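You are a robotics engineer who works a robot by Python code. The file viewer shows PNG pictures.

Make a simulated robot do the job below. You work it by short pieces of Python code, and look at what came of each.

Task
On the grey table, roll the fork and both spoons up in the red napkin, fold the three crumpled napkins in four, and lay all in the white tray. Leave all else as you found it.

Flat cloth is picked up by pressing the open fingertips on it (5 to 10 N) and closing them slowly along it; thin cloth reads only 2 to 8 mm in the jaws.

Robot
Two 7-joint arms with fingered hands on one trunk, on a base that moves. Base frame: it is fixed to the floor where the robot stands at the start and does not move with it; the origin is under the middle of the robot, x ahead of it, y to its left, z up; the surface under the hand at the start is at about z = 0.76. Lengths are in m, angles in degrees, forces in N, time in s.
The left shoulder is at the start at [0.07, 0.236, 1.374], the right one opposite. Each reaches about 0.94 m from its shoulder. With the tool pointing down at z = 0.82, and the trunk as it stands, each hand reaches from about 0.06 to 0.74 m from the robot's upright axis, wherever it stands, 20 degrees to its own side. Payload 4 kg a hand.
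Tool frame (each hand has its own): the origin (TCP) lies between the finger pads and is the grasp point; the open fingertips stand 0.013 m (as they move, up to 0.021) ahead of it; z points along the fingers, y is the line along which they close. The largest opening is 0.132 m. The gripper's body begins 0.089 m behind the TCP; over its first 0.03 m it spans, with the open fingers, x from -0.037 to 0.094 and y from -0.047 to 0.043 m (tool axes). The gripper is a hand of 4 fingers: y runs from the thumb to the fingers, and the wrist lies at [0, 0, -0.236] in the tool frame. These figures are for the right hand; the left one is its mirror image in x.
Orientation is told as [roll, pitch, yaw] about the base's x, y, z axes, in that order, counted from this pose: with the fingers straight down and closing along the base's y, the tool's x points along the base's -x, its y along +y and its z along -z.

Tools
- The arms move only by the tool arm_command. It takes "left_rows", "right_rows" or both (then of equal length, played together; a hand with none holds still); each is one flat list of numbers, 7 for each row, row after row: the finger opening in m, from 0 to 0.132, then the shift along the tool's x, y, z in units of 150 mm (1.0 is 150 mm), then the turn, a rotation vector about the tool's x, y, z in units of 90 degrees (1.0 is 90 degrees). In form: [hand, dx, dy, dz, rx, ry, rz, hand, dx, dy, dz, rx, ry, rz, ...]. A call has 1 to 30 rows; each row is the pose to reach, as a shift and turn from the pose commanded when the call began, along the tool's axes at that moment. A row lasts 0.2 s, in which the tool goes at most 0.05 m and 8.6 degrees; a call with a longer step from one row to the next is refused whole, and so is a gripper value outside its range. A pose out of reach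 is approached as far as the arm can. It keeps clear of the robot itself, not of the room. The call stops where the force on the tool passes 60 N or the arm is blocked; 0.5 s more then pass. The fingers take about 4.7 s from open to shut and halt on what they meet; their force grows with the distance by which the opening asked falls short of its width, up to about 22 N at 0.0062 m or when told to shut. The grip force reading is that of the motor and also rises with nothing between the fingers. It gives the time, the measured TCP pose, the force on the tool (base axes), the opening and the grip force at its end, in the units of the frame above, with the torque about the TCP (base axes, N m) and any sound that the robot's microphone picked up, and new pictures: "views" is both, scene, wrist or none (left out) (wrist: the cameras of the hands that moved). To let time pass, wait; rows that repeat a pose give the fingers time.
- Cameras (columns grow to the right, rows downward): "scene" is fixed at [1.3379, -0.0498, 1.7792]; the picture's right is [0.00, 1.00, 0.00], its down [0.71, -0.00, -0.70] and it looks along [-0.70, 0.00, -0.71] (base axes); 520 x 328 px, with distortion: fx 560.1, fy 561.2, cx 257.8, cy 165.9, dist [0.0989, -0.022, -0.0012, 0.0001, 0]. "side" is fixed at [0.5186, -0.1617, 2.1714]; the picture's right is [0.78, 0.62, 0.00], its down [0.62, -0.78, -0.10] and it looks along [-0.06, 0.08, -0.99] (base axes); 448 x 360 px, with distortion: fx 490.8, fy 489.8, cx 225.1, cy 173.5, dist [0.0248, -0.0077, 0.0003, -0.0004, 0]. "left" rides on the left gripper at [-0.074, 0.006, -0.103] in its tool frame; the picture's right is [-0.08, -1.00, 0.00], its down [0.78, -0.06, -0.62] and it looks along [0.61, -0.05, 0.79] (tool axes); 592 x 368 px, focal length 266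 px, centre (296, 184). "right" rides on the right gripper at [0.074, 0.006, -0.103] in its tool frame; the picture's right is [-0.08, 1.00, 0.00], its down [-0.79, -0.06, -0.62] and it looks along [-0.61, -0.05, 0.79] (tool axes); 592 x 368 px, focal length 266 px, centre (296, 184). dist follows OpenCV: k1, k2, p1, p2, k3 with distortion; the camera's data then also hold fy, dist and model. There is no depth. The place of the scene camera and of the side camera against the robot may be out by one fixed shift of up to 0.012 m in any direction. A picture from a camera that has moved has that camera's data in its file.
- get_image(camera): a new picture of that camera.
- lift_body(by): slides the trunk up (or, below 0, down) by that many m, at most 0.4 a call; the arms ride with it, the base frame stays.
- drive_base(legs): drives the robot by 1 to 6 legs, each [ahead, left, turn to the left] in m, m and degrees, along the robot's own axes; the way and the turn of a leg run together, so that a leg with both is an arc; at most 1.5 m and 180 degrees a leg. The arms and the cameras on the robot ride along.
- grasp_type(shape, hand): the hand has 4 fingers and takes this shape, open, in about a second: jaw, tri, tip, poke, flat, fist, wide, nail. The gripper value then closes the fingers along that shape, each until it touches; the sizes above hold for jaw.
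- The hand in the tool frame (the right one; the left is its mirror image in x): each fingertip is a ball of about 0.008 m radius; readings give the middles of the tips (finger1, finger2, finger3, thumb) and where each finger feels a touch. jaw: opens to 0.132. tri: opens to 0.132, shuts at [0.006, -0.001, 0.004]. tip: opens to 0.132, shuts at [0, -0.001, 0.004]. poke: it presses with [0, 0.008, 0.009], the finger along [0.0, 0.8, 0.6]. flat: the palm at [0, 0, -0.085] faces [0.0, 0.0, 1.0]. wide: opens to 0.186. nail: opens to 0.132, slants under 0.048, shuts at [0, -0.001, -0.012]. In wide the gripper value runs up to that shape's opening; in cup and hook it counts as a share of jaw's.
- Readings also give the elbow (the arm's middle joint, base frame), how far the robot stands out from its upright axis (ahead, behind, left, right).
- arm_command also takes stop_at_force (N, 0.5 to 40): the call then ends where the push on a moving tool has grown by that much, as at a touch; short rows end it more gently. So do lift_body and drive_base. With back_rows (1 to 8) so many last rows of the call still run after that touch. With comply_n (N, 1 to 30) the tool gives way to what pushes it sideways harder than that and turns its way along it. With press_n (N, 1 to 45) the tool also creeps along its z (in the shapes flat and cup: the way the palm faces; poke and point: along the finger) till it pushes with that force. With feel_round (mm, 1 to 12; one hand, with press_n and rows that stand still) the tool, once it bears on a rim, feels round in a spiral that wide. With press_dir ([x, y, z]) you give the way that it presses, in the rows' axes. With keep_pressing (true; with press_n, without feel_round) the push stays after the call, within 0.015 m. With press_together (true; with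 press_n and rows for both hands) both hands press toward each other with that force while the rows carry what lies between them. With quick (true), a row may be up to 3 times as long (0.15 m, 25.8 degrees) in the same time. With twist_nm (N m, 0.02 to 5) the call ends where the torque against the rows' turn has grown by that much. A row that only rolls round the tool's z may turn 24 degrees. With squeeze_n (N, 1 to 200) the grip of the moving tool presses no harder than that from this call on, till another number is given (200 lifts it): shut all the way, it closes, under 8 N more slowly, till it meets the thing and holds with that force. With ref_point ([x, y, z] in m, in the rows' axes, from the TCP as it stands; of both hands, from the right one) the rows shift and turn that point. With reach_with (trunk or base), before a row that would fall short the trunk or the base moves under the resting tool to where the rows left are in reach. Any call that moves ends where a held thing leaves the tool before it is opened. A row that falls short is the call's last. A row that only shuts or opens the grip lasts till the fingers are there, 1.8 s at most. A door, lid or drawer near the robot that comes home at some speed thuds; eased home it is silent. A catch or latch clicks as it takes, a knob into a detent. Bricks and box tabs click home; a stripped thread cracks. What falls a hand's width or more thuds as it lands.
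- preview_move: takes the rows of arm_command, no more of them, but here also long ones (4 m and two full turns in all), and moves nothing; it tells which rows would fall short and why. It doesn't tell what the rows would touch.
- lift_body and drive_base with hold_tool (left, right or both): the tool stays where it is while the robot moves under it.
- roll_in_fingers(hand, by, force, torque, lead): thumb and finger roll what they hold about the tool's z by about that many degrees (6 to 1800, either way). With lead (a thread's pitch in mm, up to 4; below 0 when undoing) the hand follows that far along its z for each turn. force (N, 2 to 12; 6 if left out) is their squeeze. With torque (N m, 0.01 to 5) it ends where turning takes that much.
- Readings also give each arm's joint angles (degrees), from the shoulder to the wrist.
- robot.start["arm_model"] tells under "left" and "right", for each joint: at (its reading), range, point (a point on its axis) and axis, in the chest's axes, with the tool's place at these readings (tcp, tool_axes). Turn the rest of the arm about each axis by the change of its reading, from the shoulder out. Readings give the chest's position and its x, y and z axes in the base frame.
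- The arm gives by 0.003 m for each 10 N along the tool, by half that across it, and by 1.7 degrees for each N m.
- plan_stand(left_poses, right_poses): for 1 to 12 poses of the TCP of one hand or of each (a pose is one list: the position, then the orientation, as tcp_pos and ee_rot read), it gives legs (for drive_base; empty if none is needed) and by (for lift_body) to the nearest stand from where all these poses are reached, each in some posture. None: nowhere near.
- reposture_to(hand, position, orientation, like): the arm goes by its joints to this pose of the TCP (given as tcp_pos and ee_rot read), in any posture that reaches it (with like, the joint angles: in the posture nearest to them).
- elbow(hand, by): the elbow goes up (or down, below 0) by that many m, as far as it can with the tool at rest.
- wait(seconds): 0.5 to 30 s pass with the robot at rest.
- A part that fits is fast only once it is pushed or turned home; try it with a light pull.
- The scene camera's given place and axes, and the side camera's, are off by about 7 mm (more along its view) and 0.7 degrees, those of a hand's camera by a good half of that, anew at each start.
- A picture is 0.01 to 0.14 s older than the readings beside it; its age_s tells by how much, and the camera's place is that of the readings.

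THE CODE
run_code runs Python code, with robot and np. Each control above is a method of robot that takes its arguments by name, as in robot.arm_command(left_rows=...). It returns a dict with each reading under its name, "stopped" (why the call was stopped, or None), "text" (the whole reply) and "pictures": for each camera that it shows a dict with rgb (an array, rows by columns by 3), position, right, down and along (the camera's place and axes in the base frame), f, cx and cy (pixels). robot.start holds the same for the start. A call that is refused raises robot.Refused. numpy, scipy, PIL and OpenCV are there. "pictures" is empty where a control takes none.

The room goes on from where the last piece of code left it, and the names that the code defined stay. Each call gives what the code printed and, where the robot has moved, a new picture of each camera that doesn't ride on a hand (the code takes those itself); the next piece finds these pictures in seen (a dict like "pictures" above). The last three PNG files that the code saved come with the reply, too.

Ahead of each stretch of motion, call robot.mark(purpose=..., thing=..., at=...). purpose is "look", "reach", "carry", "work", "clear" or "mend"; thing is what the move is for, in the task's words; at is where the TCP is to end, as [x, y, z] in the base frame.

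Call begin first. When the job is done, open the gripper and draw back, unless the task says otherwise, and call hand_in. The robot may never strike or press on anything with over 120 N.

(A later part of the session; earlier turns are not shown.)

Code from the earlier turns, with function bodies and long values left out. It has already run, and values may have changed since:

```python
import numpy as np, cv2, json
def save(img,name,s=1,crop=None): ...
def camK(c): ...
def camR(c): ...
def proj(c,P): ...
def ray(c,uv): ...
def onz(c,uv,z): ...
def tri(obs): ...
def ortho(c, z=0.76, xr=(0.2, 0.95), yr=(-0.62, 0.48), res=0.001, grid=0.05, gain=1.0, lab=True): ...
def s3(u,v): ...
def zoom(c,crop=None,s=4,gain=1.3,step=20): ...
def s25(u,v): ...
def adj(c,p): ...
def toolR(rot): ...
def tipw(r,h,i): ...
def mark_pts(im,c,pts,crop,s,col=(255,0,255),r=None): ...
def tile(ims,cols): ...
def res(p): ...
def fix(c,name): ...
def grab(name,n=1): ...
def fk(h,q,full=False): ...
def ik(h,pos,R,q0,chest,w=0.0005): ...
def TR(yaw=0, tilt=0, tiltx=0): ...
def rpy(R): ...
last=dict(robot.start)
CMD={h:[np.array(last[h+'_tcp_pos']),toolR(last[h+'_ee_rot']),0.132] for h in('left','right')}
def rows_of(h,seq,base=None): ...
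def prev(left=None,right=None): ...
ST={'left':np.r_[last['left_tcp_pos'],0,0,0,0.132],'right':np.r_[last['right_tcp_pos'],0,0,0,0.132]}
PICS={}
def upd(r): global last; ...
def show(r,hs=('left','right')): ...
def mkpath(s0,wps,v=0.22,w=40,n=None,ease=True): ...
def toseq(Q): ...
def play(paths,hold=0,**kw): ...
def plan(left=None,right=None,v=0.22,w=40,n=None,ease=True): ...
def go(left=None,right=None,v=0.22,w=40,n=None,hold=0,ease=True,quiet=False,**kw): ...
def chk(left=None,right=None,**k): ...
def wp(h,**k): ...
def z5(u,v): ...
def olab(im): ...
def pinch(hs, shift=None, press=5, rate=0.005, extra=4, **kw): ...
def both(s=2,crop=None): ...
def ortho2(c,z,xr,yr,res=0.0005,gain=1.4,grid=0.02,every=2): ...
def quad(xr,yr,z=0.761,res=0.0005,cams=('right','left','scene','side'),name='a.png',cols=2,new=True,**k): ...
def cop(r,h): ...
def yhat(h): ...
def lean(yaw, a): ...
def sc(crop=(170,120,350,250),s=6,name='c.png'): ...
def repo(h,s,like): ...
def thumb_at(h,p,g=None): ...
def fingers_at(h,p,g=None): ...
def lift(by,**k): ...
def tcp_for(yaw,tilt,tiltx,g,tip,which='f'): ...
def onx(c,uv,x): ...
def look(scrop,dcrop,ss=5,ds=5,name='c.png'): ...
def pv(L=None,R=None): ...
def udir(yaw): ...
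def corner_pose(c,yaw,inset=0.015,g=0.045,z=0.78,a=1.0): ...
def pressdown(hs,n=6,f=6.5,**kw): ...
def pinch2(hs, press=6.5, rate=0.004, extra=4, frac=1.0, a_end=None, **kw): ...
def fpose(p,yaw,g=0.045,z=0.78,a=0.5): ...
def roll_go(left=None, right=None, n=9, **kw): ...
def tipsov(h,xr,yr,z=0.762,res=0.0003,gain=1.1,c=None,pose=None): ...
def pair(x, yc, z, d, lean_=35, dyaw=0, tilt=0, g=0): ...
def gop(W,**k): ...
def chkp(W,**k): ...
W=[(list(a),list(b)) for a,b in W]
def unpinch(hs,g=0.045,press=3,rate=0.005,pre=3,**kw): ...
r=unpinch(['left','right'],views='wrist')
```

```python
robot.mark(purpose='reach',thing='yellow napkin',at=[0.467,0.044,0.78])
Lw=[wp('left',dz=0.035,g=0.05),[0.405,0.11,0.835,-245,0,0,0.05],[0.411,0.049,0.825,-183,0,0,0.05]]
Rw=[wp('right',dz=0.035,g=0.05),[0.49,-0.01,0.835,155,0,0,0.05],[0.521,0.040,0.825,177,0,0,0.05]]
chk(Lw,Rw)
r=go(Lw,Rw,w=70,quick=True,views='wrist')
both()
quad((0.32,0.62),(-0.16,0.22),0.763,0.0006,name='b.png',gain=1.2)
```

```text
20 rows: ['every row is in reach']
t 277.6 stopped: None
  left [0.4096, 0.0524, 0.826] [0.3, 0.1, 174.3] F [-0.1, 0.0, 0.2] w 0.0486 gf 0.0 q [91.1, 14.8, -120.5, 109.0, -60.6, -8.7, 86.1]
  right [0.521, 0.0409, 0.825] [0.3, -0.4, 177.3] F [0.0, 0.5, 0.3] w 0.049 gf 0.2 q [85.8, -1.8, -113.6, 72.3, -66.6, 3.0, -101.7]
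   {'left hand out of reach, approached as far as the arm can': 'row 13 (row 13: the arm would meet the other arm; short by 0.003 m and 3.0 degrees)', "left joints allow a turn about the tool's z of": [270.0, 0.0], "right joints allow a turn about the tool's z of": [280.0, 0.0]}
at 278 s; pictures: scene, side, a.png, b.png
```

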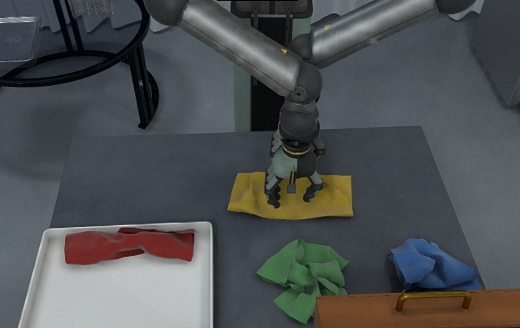

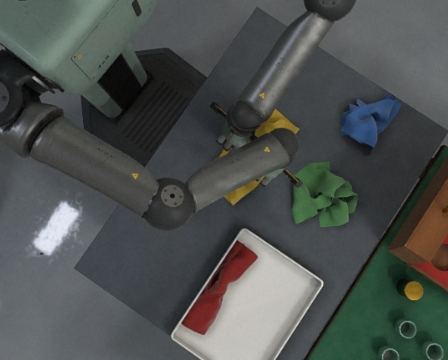

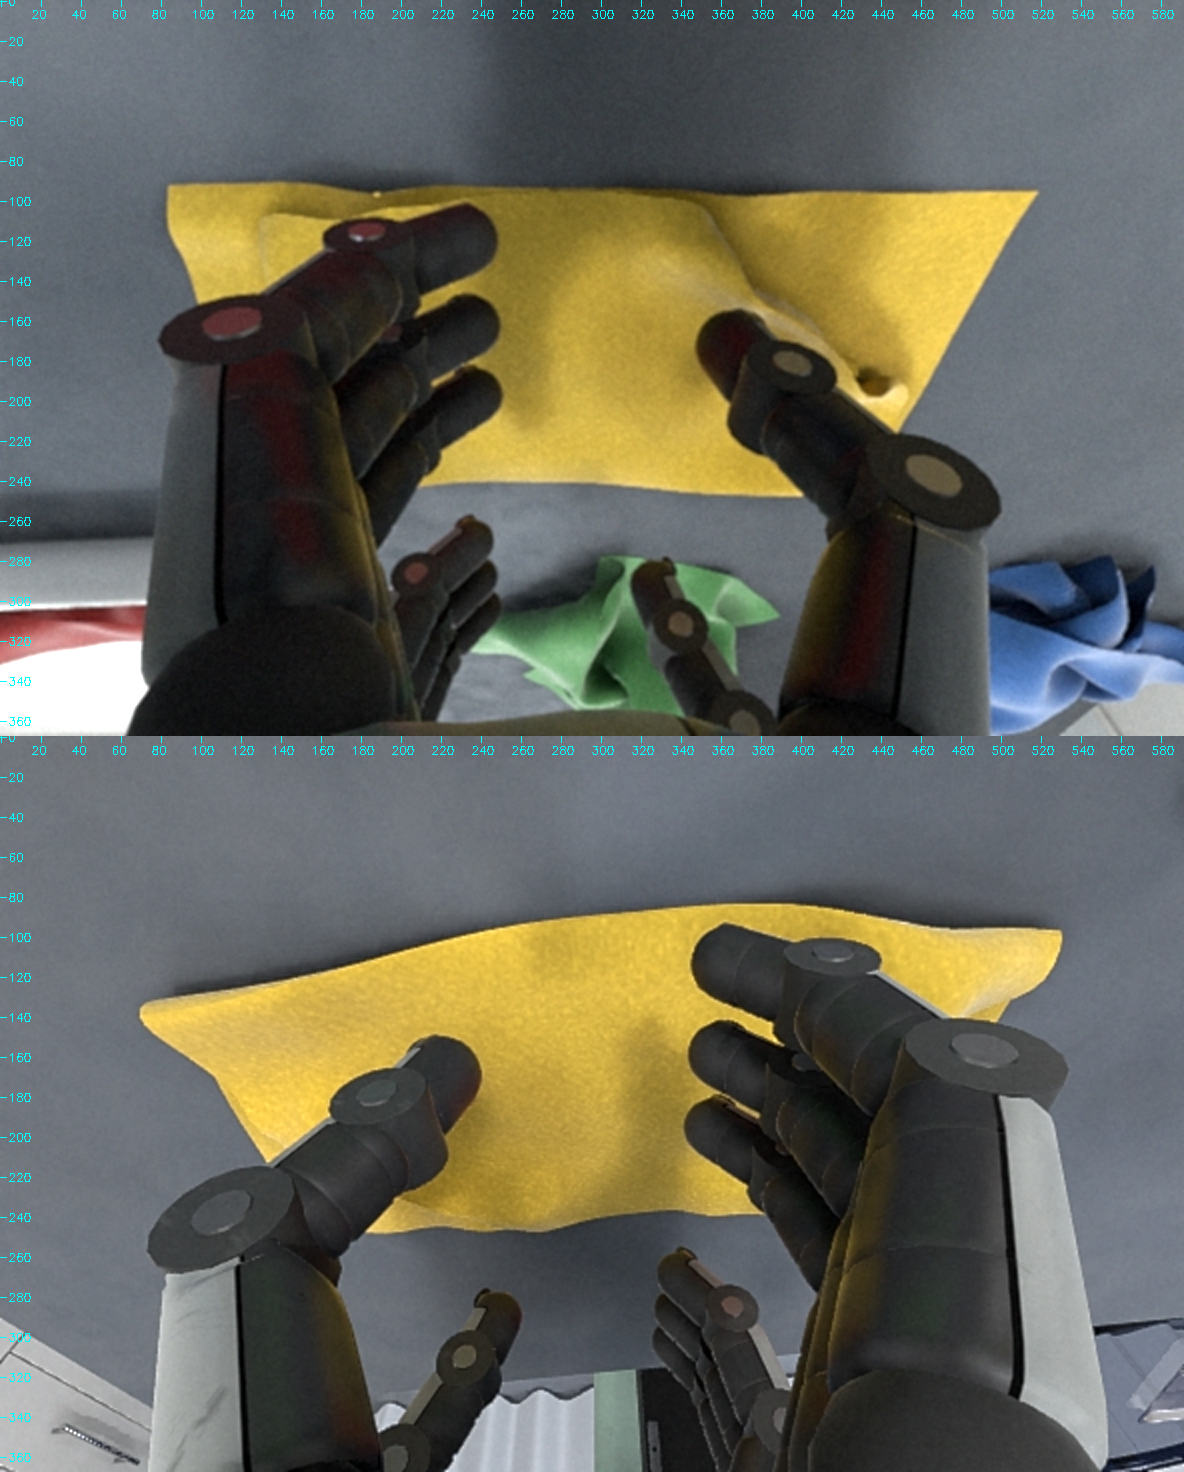

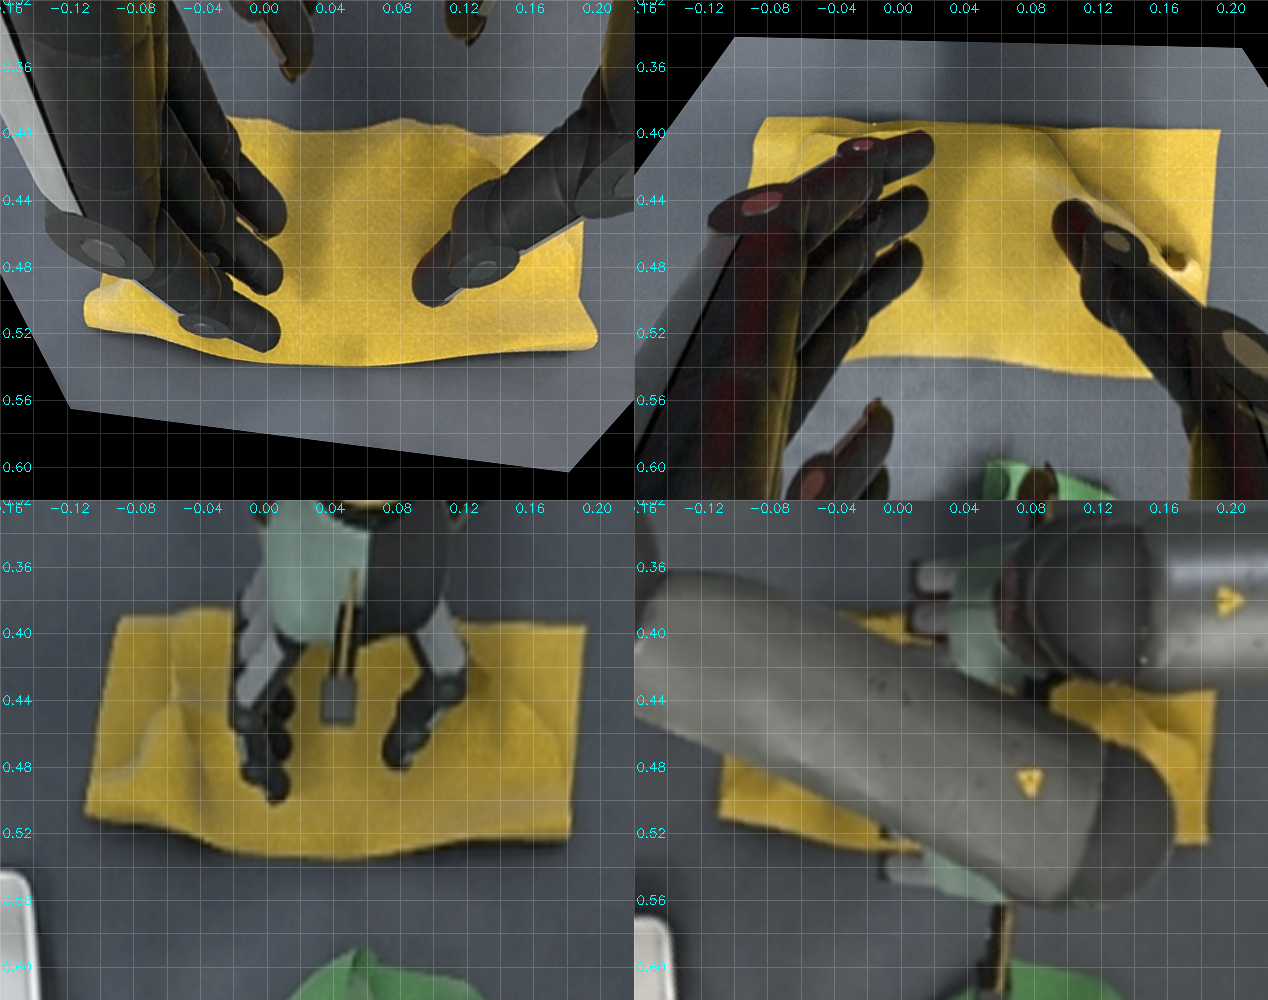

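```python
print(last['left_joint angles'],last['right_joint angles'],last['left_elbow'],last['right_elbow'])
sL=[0.414,0.052,0.782]+lean(-186,0.3)+[0.05]; sR=[0.526,0.040,0.780]+lean(176,0.3)+[0.05]
chk([sL],[sR])
def pp(s,g): 
    s=np.array(s,float); s[:2]-=udir(s[3])*g/2; s[6]=0; return s
chk([sL,pp(sL,0.05)],[sR,pp(sR,0.05)])
```

```text
[91.1, 14.8, -120.5, 109.0, -60.6, -8.7, 86.1] [85.8, -1.8, -113.6, 72.3, -66.6, 3.0, -101.7] [0.4129, 0.2979, 1.282] [0.4141, -0.196, 1.253]
3 rows: ['every row is in reach']
4 rows: ['every row is in reach']
at 278 s; pictures: scene, side
```

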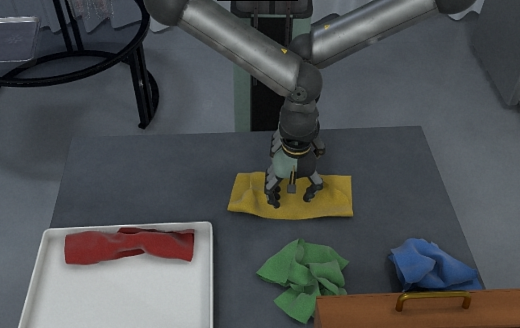

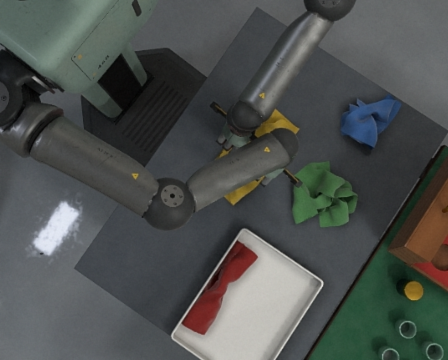

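```python
ST['left'][3]=174.3-360
r=go([sL],[sR],v=0.1,quiet=True); show(r)
r=pressdown(['left','right'],7,7,views='wrist'); print(cop(r,'left'),cop(r,'right'))
both()
```

```text
t 280.1 stopped: None
  left [0.4143, 0.0522, 0.7818] [0.3, 0.0, 174.4] F [0.1, -0.3, 0.5] w 0.0486 gf 0.0 q [93.6, 8.1, -132.6, 104.6, -47.9, -6.5, 87.1]
  right [0.5259, 0.0398, 0.7807] [-0.2, 0.3, 176.2] F [0.1, 0.6, -0.1] w 0.049 gf 0.0 q [81.8, -3.1, -116.3, 67.4, -62.7, 1.5, -103.4]
   {"left joints allow a turn about the tool's z of": [260.0, 0.0], "right joints allow a turn about the tool's z of": [290.0, 0.0]}
t 282.0 stopped: None
  left [0.4142, 0.051, 0.7752] [0.4, 0.1, 173.9] F [-0.5, -0.2, 6.4] w 0.0496 gf 0.1 q [92.7, 7.9, -132.9, 103.5, -47.4, -6.7, 85.9]
  right [0.5264, 0.0399, 0.7734] [0.6, -0.2, 175.9] F [-0.8, 0.5, 6.7] w 0.0498 gf 0.0 q [80.9, -4.6, -117.1, 64.3, -62.9, 2.6, -104.2]
   {'left_mean force': [-0.32, -0.25, 4.36], 'right_mean force': [-0.16, 0.41, 4.8], "left joints allow a turn about the tool's z of": [260.0, 0.0], "right joints allow a turn about the tool's z of": [290.0, 0.0]}
[-0.007  0.   ] [0.002 0.02 ]
at 282 s; pictures: scene, side, a.png
```

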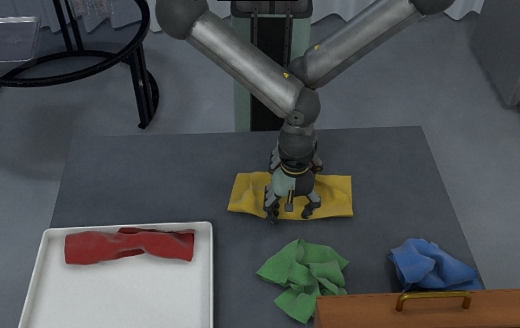

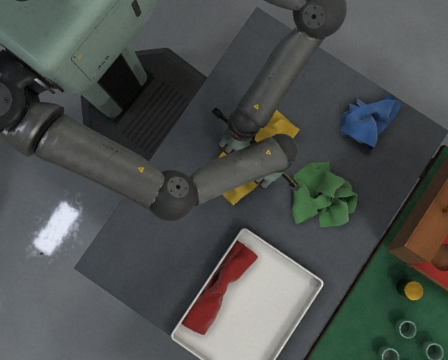

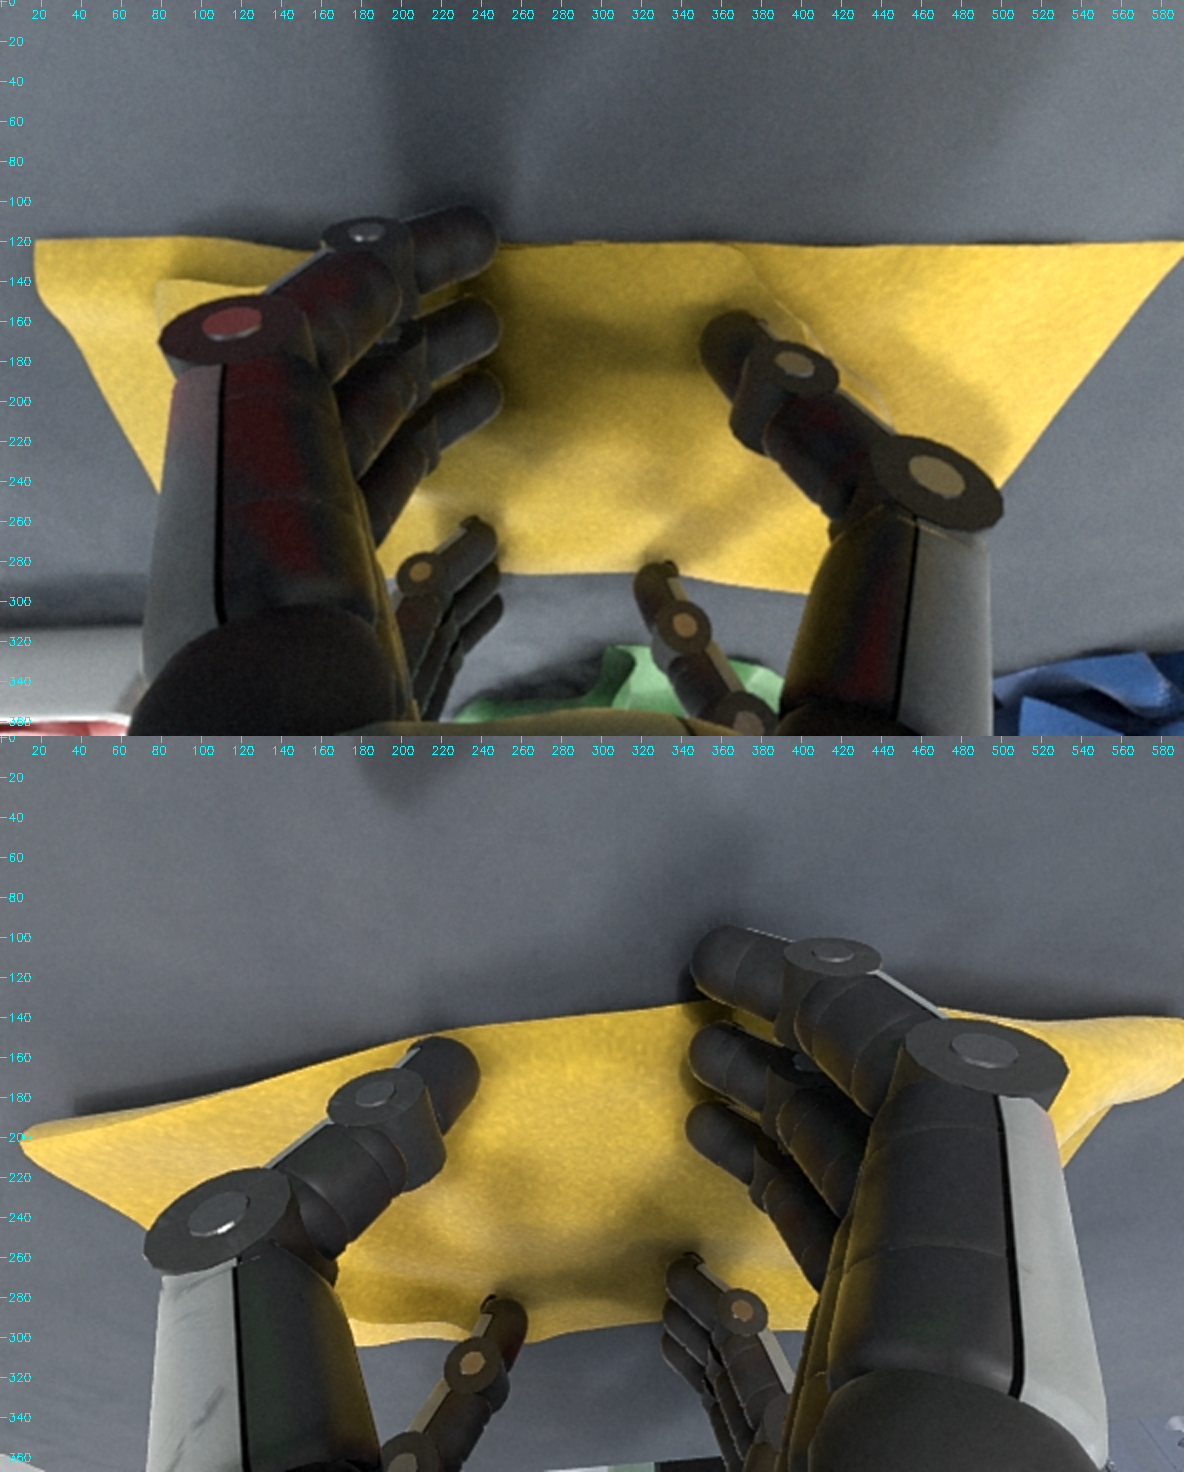

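```python
r=pinch2(['left','right'],press=7,views='wrist')
both()
```

```text
t 285.9 stopped: None
  left [0.4163, 0.0764, 0.7743] [0.1, 0.0, 173.9] F [-0.5, -1.1, 6.8] w 0.0067 gf 12.5 q [93.1, 11.2, -134.1, 105.1, -46.8, -7.4, 83.6]
  right [0.5296, 0.0628, 0.7723] [0.3, 0.4, 175.6] F [0.0, -1.1, 9.9] w 0.003 gf 12.4 q [80.1, -8.4, -117.3, 59.5, -62.9, 3.5, -104.3]
   {'left_mean force': [0.2, -2.42, 8.33], 'right_mean force': [-0.51, -0.97, 7.85], "left joints allow a turn about the tool's z of": [260.0, 0.0], "right joints allow a turn about the tool's z of": [300.0, 0.0], 'the left forearm leant on something, up to 11 N': ''}
at 286 s; pictures: scene, side, a.png
```

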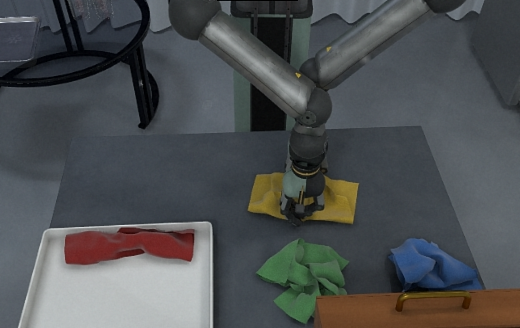

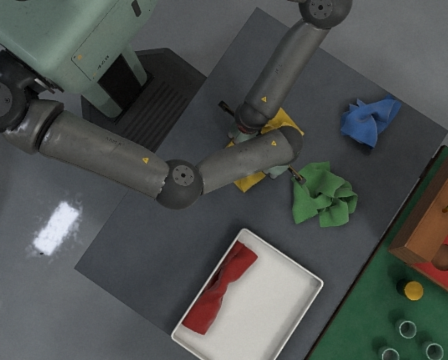

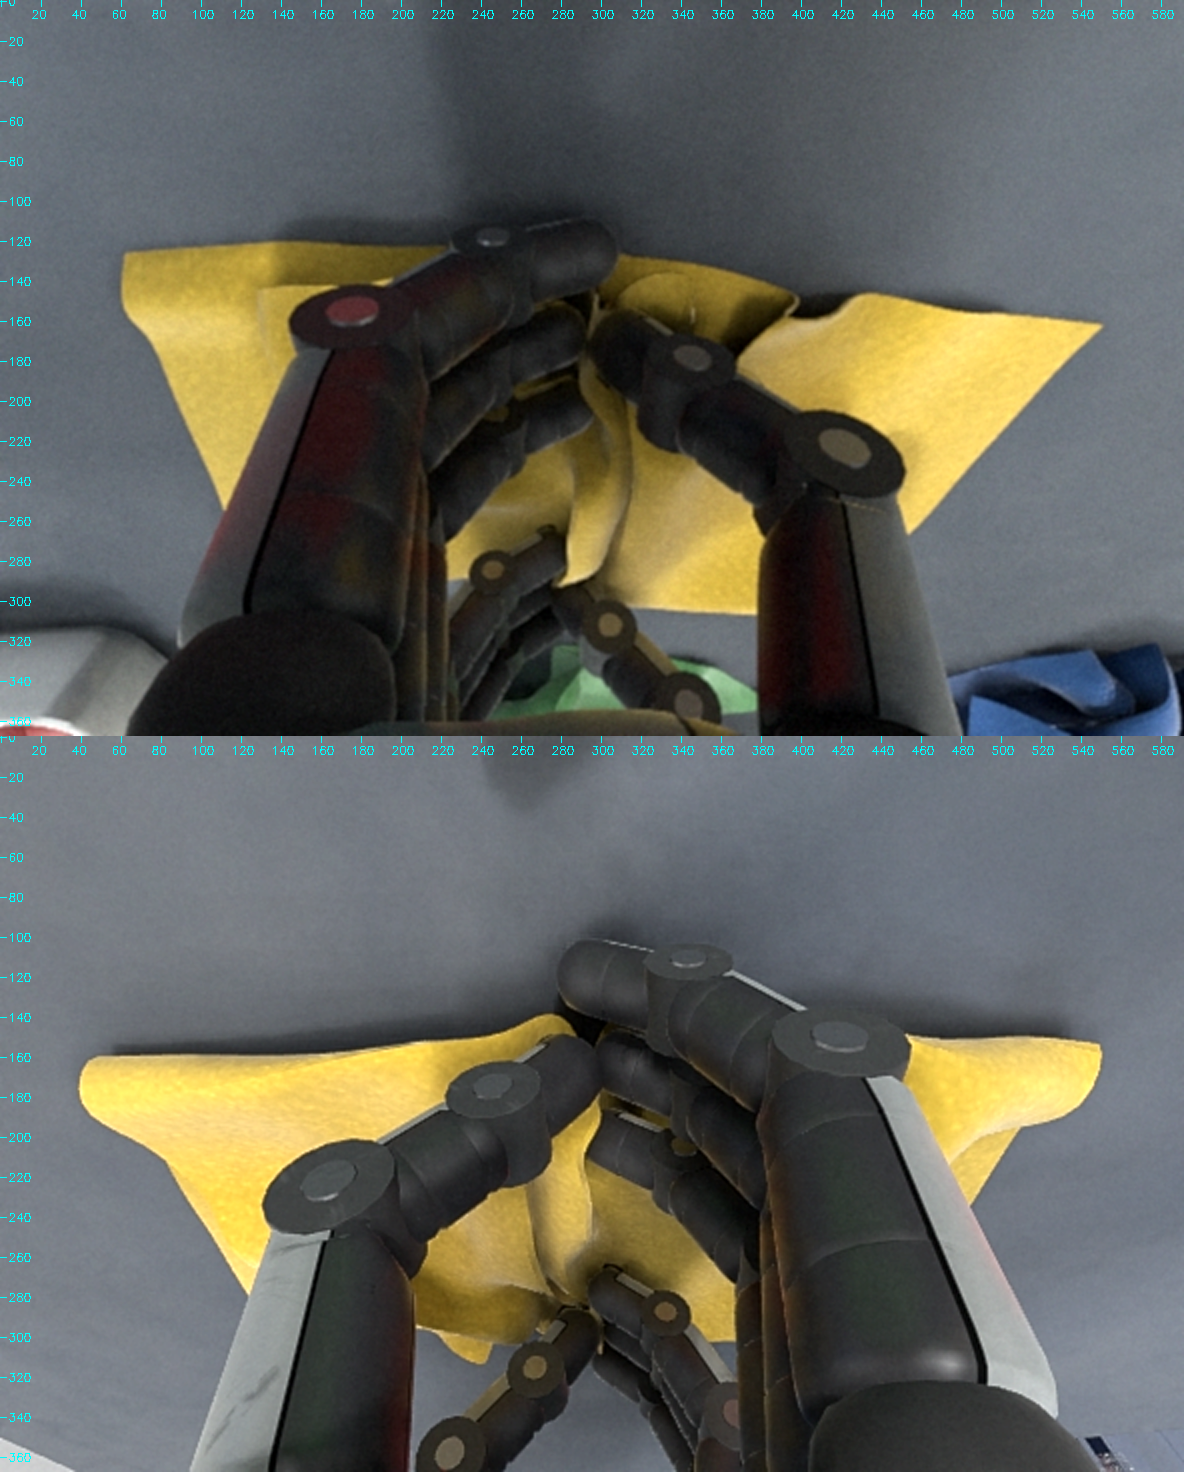

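```python
robot.mark(purpose='work',thing='yellow napkin',at=[0.47,0.07,0.83])
Lw=[wp('left',dz=0.012,tilt=-4,tiltx=-2),wp('left',z=0.825,tilt=-8,tiltx=-5,dx=0.002)]
Rw=[wp('right',dz=0.012,tilt=1,tiltx=0),wp('right',z=0.823,tilt=3,tiltx=3,dx=-0.002)]
chk(Lw,Rw)
r=go(Lw,Rw,v=0.06,views='wrist')
both()
```

```text
3 rows: ['every row is in reach']
t 288.0 stopped: stopped in row 7 (right hand): the held thing left the tool; the commanded pose is now the measured one
  left [0.4193, 0.0766, 0.8234] [4.3, 8.3, 174.5] F [0.1, -0.8, 0.2] w 0.0002 gf 11.8 q [94.0, 21.2, -126.3, 117.0, -51.6, -19.8, 83.9]
  right [0.526, 0.0647, 0.8198] [-2.6, -3.6, 176.2] F [0.2, 0.2, 0.4] w 0.0 gf 11.9 q [84.4, -4.2, -112.8, 65.6, -65.6, 7.8, -104.4]
   {"left joints allow a turn about the tool's z of": [260.0, -90.0], "right joints allow a turn about the tool's z of": [290.0, -90.0], 'the left forearm leant on something, up to 11 N': '', 'stopped in row 7 (right hand)': 'the held thing left the tool; the commanded pose is now the measured one'}
at 288 s; pictures: scene, side, a.png
```

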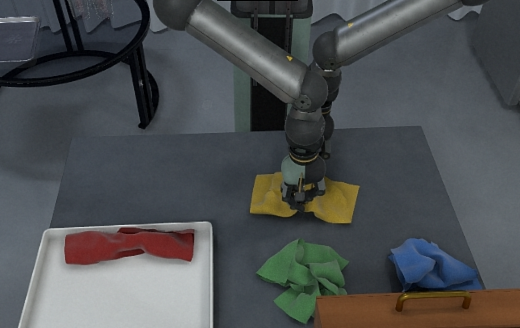

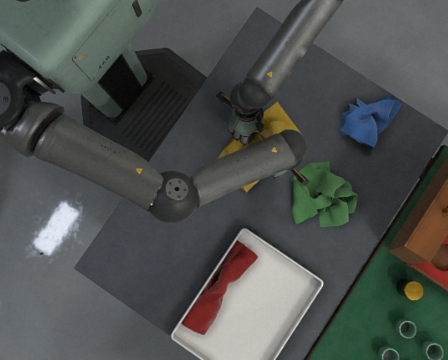

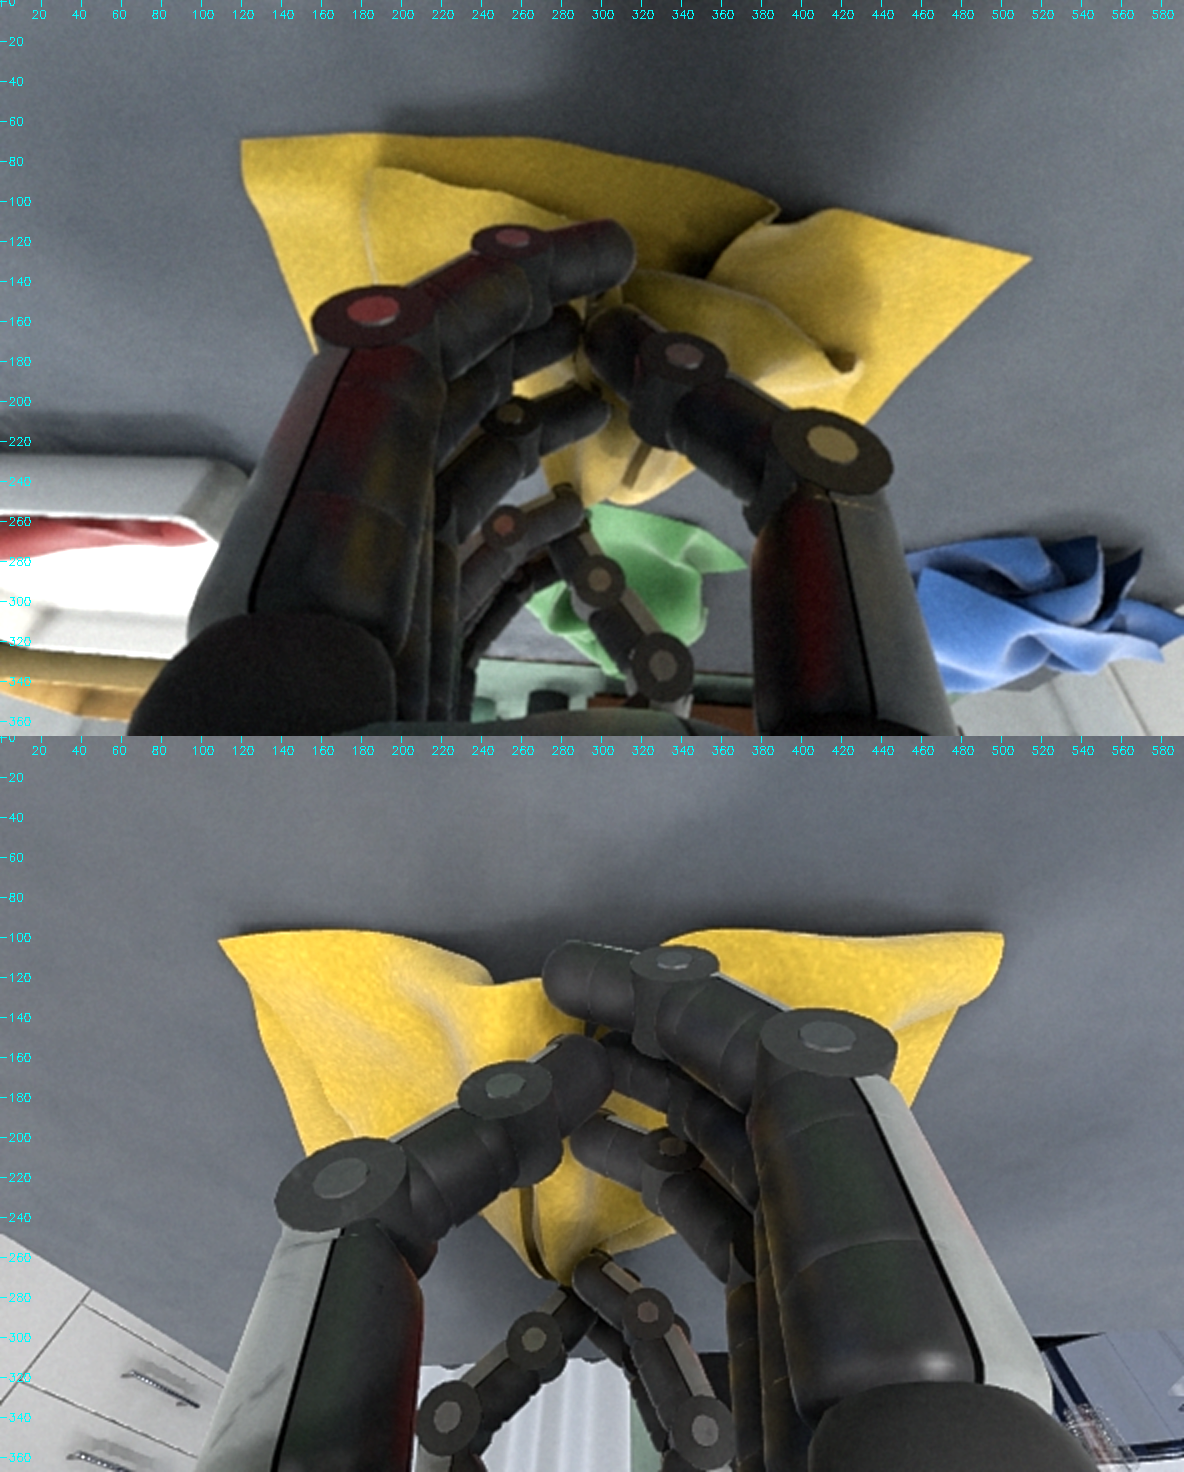

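```python
robot.mark(purpose='mend',thing='yellow napkin',at=[0.565,0.08,0.84])
Rw=[[0.52,0.0,0.86,165,0,3,0.046],[0.47,-0.06,0.87,145,0,2,0.046],[0.42,-0.05,0.85,135,0,0,0.046]]
Lw=[wp('left',dz=0.01,dx=0.002),[0.46,0.08,0.875,-186,-6,-5,0],[0.52,0.08,0.885,-186,-3,-4,0],[0.565,0.08,0.85,-186,0,-3,0]]
chk(Lw,Rw)
r=go(Lw,Rw,v=0.13,views='wrist')
both()
quad((0.32,0.62),(-0.12,0.26),0.762,0.0006,name='b.png',gain=1.2)
```

```text
8 rows: ['every row is in reach']
t 291.4 stopped: None
  left [0.5653, 0.0793, 0.85] [2.7, 0.4, 173.9] F [-0.1, -0.7, 0.5] w 0.0 gf 12.1 q [96.3, 14.0, -124.2, 83.3, -55.4, 10.3, 64.5]
  right [0.4199, -0.0497, 0.8495] [-0.1, -0.1, 135.0] F [0.2, 0.5, 0.5] w 0.0464 gf 0.1 q [86.8, 18.3, -109.2, 108.6, -71.5, -9.4, -45.7]
   {"left joints allow a turn about the tool's z of": [250.0, -120.0], "right joints allow a turn about the tool's z of": [220.0, -130.0]}
at 291 s; pictures: scene, side, a.png, b.png
```

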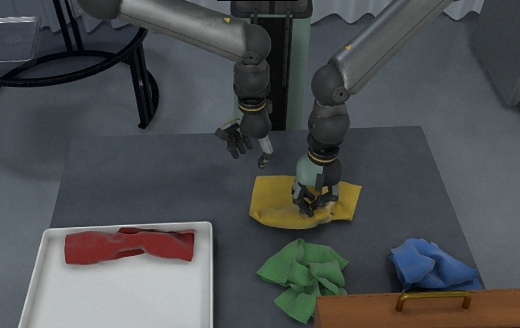

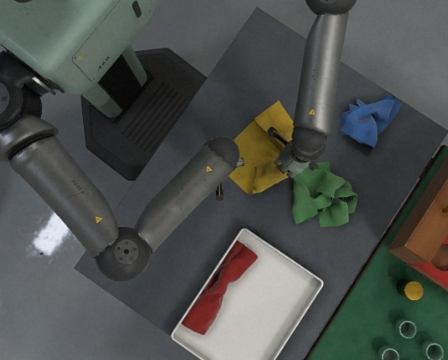

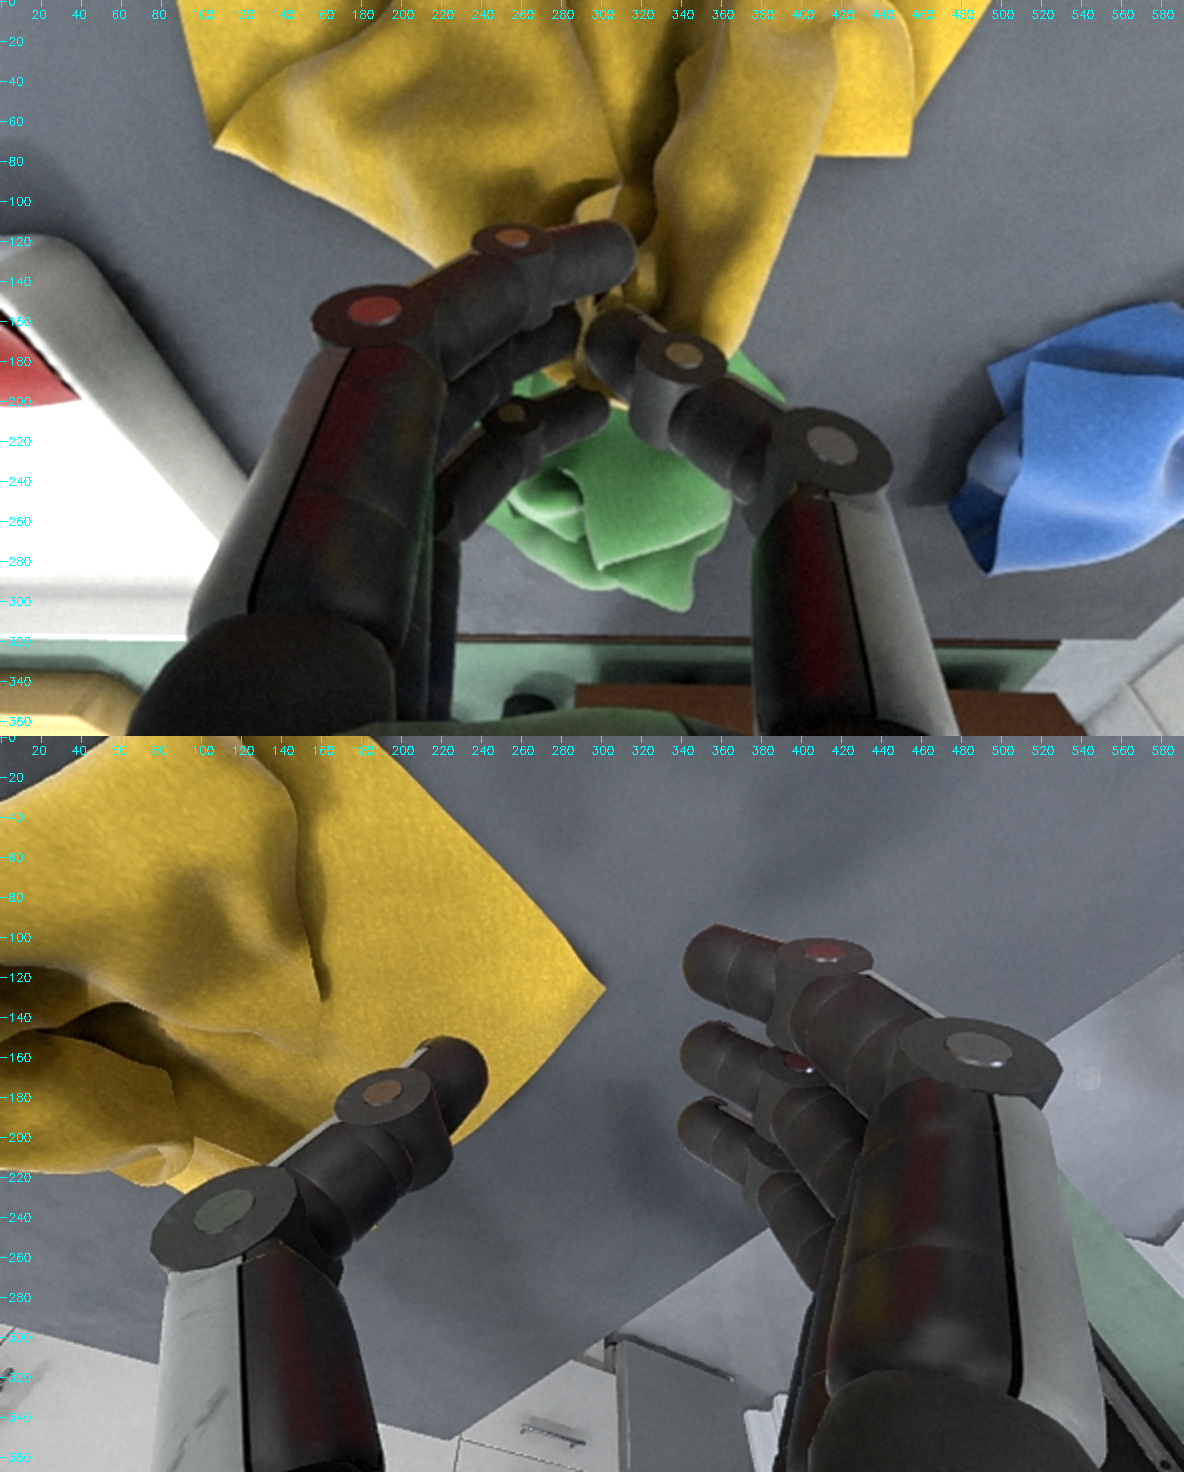

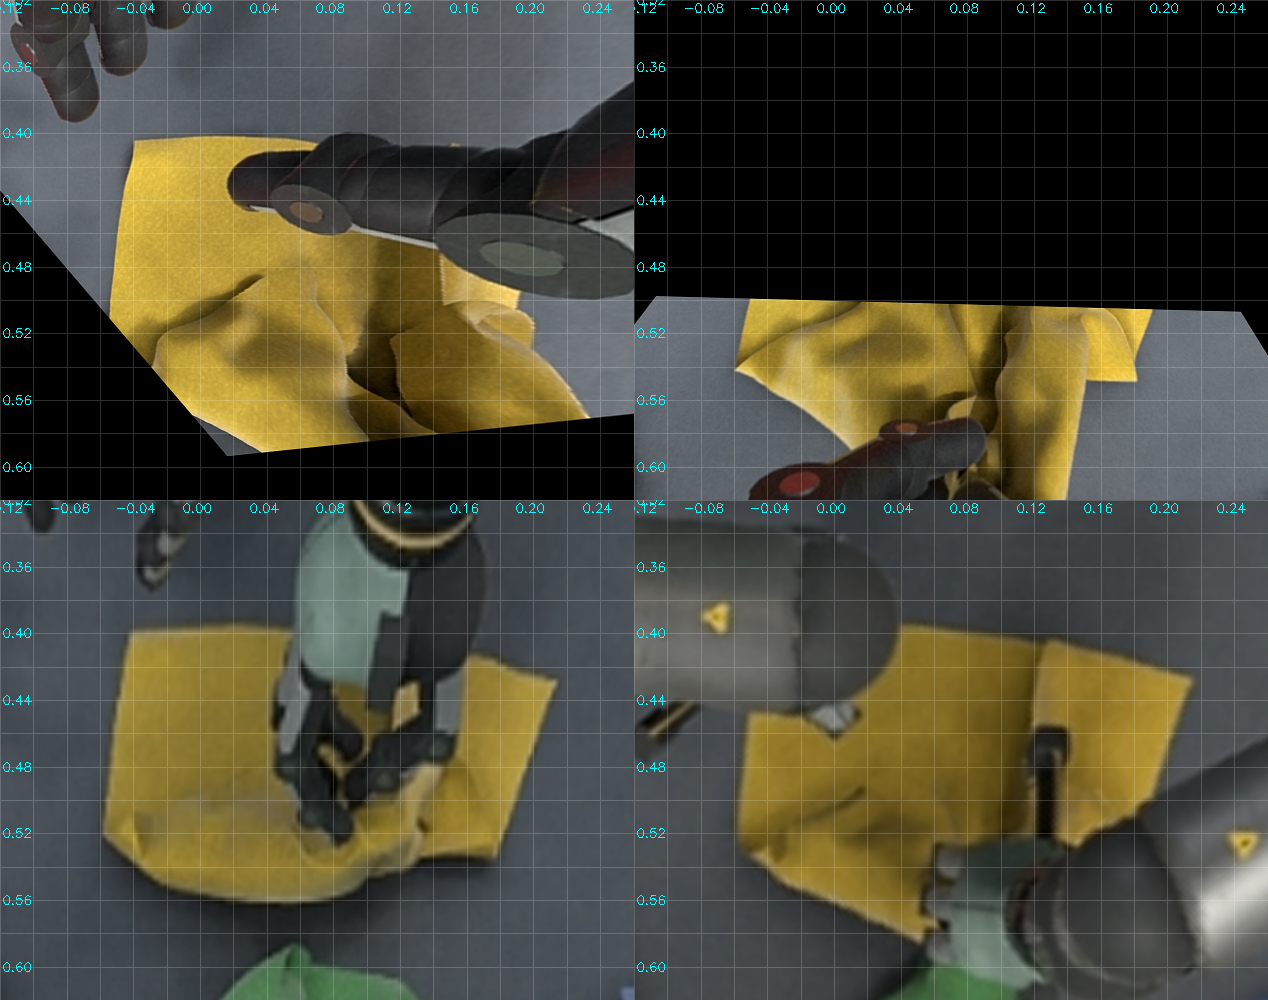

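```python
r=go(left=[wp('left',x=0.574,z=0.82)],v=0.12,quiet=True)
r=go(left=[wp('left',g=0.046,dz=0.005)],n=5,quiet=True)
sR=fpose((0.425,-0.022),132,0.046,z=0.780,a=1.0); sL=fpose((0.444,0.191),-332.5,0.046,z=0.782,a=1.0)
robot.mark(purpose='reach',thing='yellow napkin',at=[float(x) for x in sL[:3]])
a=sR.copy(); a[2]=0.81; b=sL.copy(); b[2]=0.825
Lw=[wp('left',dz=0.045,yaw=-200),[0.51,0.16,0.87,-275,0,0,0.046],b]
r=go(Lw,[a],w=75,quick=True,views='wrist')
save(tile([tipsov('right',(0.38,0.53),(-0.07,0.09),pose=sR),tipsov('left',(0.38,0.53),(0.08,0.24),pose=sL)],2),'a.png')
```

```text
t 297.5 stopped: None
  left [0.4585, 0.1637, 0.8253] [0.9, 0.2, 27.7] F [0.0, -0.4, 0.4] w 0.0451 gf 0.1 q [95.3, 29.2, -125.8, 107.3, -57.7, -4.7, -77.0]
  right [0.4484, -0.0027, 0.8101] [1.0, 0.0, 131.9] F [0.1, 0.4, 0.3] w 0.0464 gf 0.0 q [82.6, 8.7, -110.4, 92.6, -69.5, -7.7, -48.1]
   {"left joints allow a turn about the tool's z of": [100.0, -260.0], "right joints allow a turn about the tool's z of": [220.0, -140.0]}
at 298 s; pictures: scene, side, a.png
```

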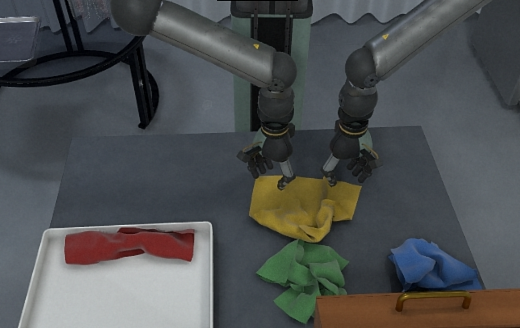

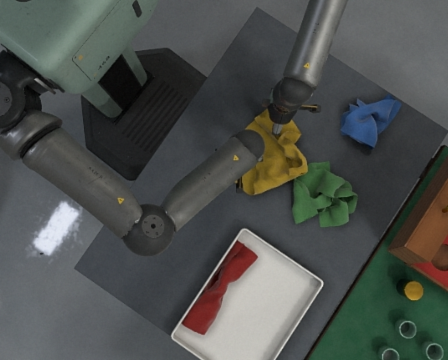

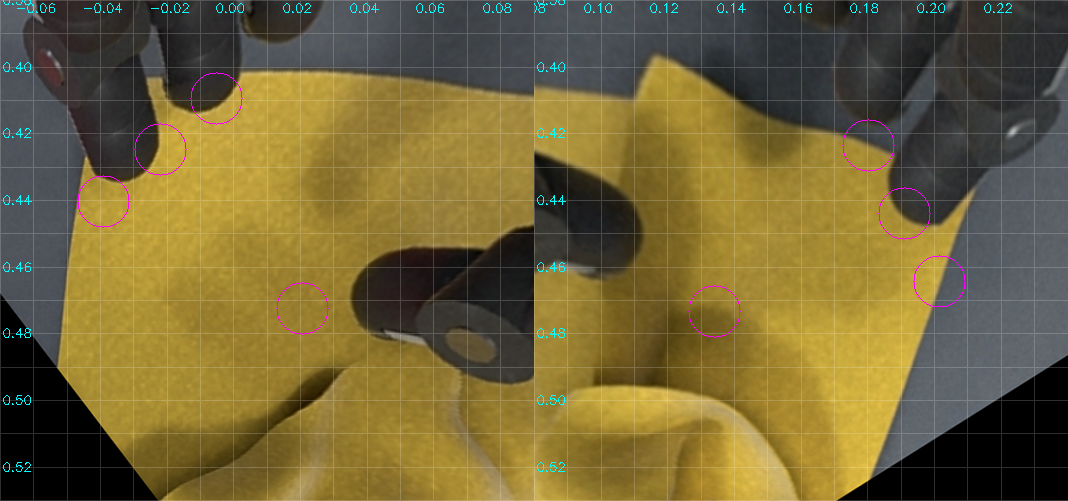

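```python
LEAN={'left':1.0,'right':1.0}
def close_step(hs,g1,press=6.5,rate=0.004,extra=0,frac=1.0,**kw):
    n=int(np.ceil(max(ST[h][6]-g1 for h in hs)/rate-1e-6)); ps={}
    for h in hs:
        Q=np.tile(ST[h],(n+extra,1)); Q[:,:3]=CMD[h][0]
        u=np.minimum(np.arange(1,n+extra+1)/n,1); g0=ST[h][6]
        Q[:,6]=g0+(g1-g0)*u
        Q[:,:2]+=u[:,None]*(-udir(ST[h][3])*(g0-g1)/2*frac)
        Q[:,3:6]=lean(ST[h][3],LEAN[h])
        ps[h]=Q
    r=play(ps,press_n=press,squeeze_n=12,**kw)
    for h in hs:
        F=np.array(r[h+'_contact_force'])
        print(h,'z',r[h+'_tcp_pos'][2],'w',r[h+'_grip_width'],'gf',r[h+'_gripper_force'],'F',F,'Fy_tool %.1f'%(F[:2]@udir(ST[h][3])),'cop',cop(r,h),'touch',[t is not None for t in r.get(h+'_touch',[])], 'tipz',[t[2] for t in r[h+'_fingertips']])
    print(r['stopped'],[k for k in r if 'leant' in k])
    return r
r=go([sL],[sR],v=0.12,quiet=True)
r=pressdown(['left','right'],6,6.5); print(cop(r,'left'),cop(r,'right'))
r=close_step(['left','right'],0.024)
r=close_step(['left','right'],0.0,extra=4,views='wrist')
both()
```

```text
t 300.3 stopped: None
  left [0.4586, 0.1626, 0.7753] [0.7, -0.4, 27.2] F [-0.1, -0.7, 6.5] w 0.0454 gf 0.0 q [86.5, 28.4, -124.1, 100.9, -56.0, -9.8, -82.1]
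  right [0.4477, -0.0004, 0.7731] [1.0, -0.1, 132.4] F [-0.4, 0.3, 8.5] w 0.0467 gf 0.0 q [78.7, 6.9, -113.0, 87.2, -65.8, -9.6, -51.9]
   {'left_mean force': [0.04, -0.68, 3.68], 'right_mean force': [-0.04, 0.49, 3.91], 'right_touch': [None, None, None, [0.0009, -0.0364, 0.0139]], "left joints allow a turn about the tool's z of": [100.0, -260.0], "right joints allow a turn about the tool's z of": [230.0, -140.0]}
[-0.008 -0.015] [ 0.017 -0.003]
left z 0.7737 w 0.0186 gf 2.0 F [-0.6  0.9  8. ] Fy_tool 1.1 cop [-0.004  0.014] touch [] tipz [0.004, 0.0033, 0.0041, 0.0011]
right z 0.7725 w 0.0221 gf 2.2 F [-0.8 -0.7  9.3] Fy_tool 1.1 cop [0.01  0.006] touch [] tipz [0.0039, 0.0038, 0.0055, 0.0016]
None []
left z 0.7741 w 0.0046 gf 11.7 F [-0.5  0.3  9.2] Fy_tool 0.5 cop [0.    0.022] touch [] tipz [0.0027, 0.005, 0.0028, 0.0002]
right z 0.7742 w 0.0 gf 12.0 F [0.4 0.4 4.9] Fy_tool -0.6 cop [0.018 0.003] touch [] tipz [0.0047, 0.0062, 0.0044, 0.0037]
None []
at 305 s; pictures: scene, side, a.png
```

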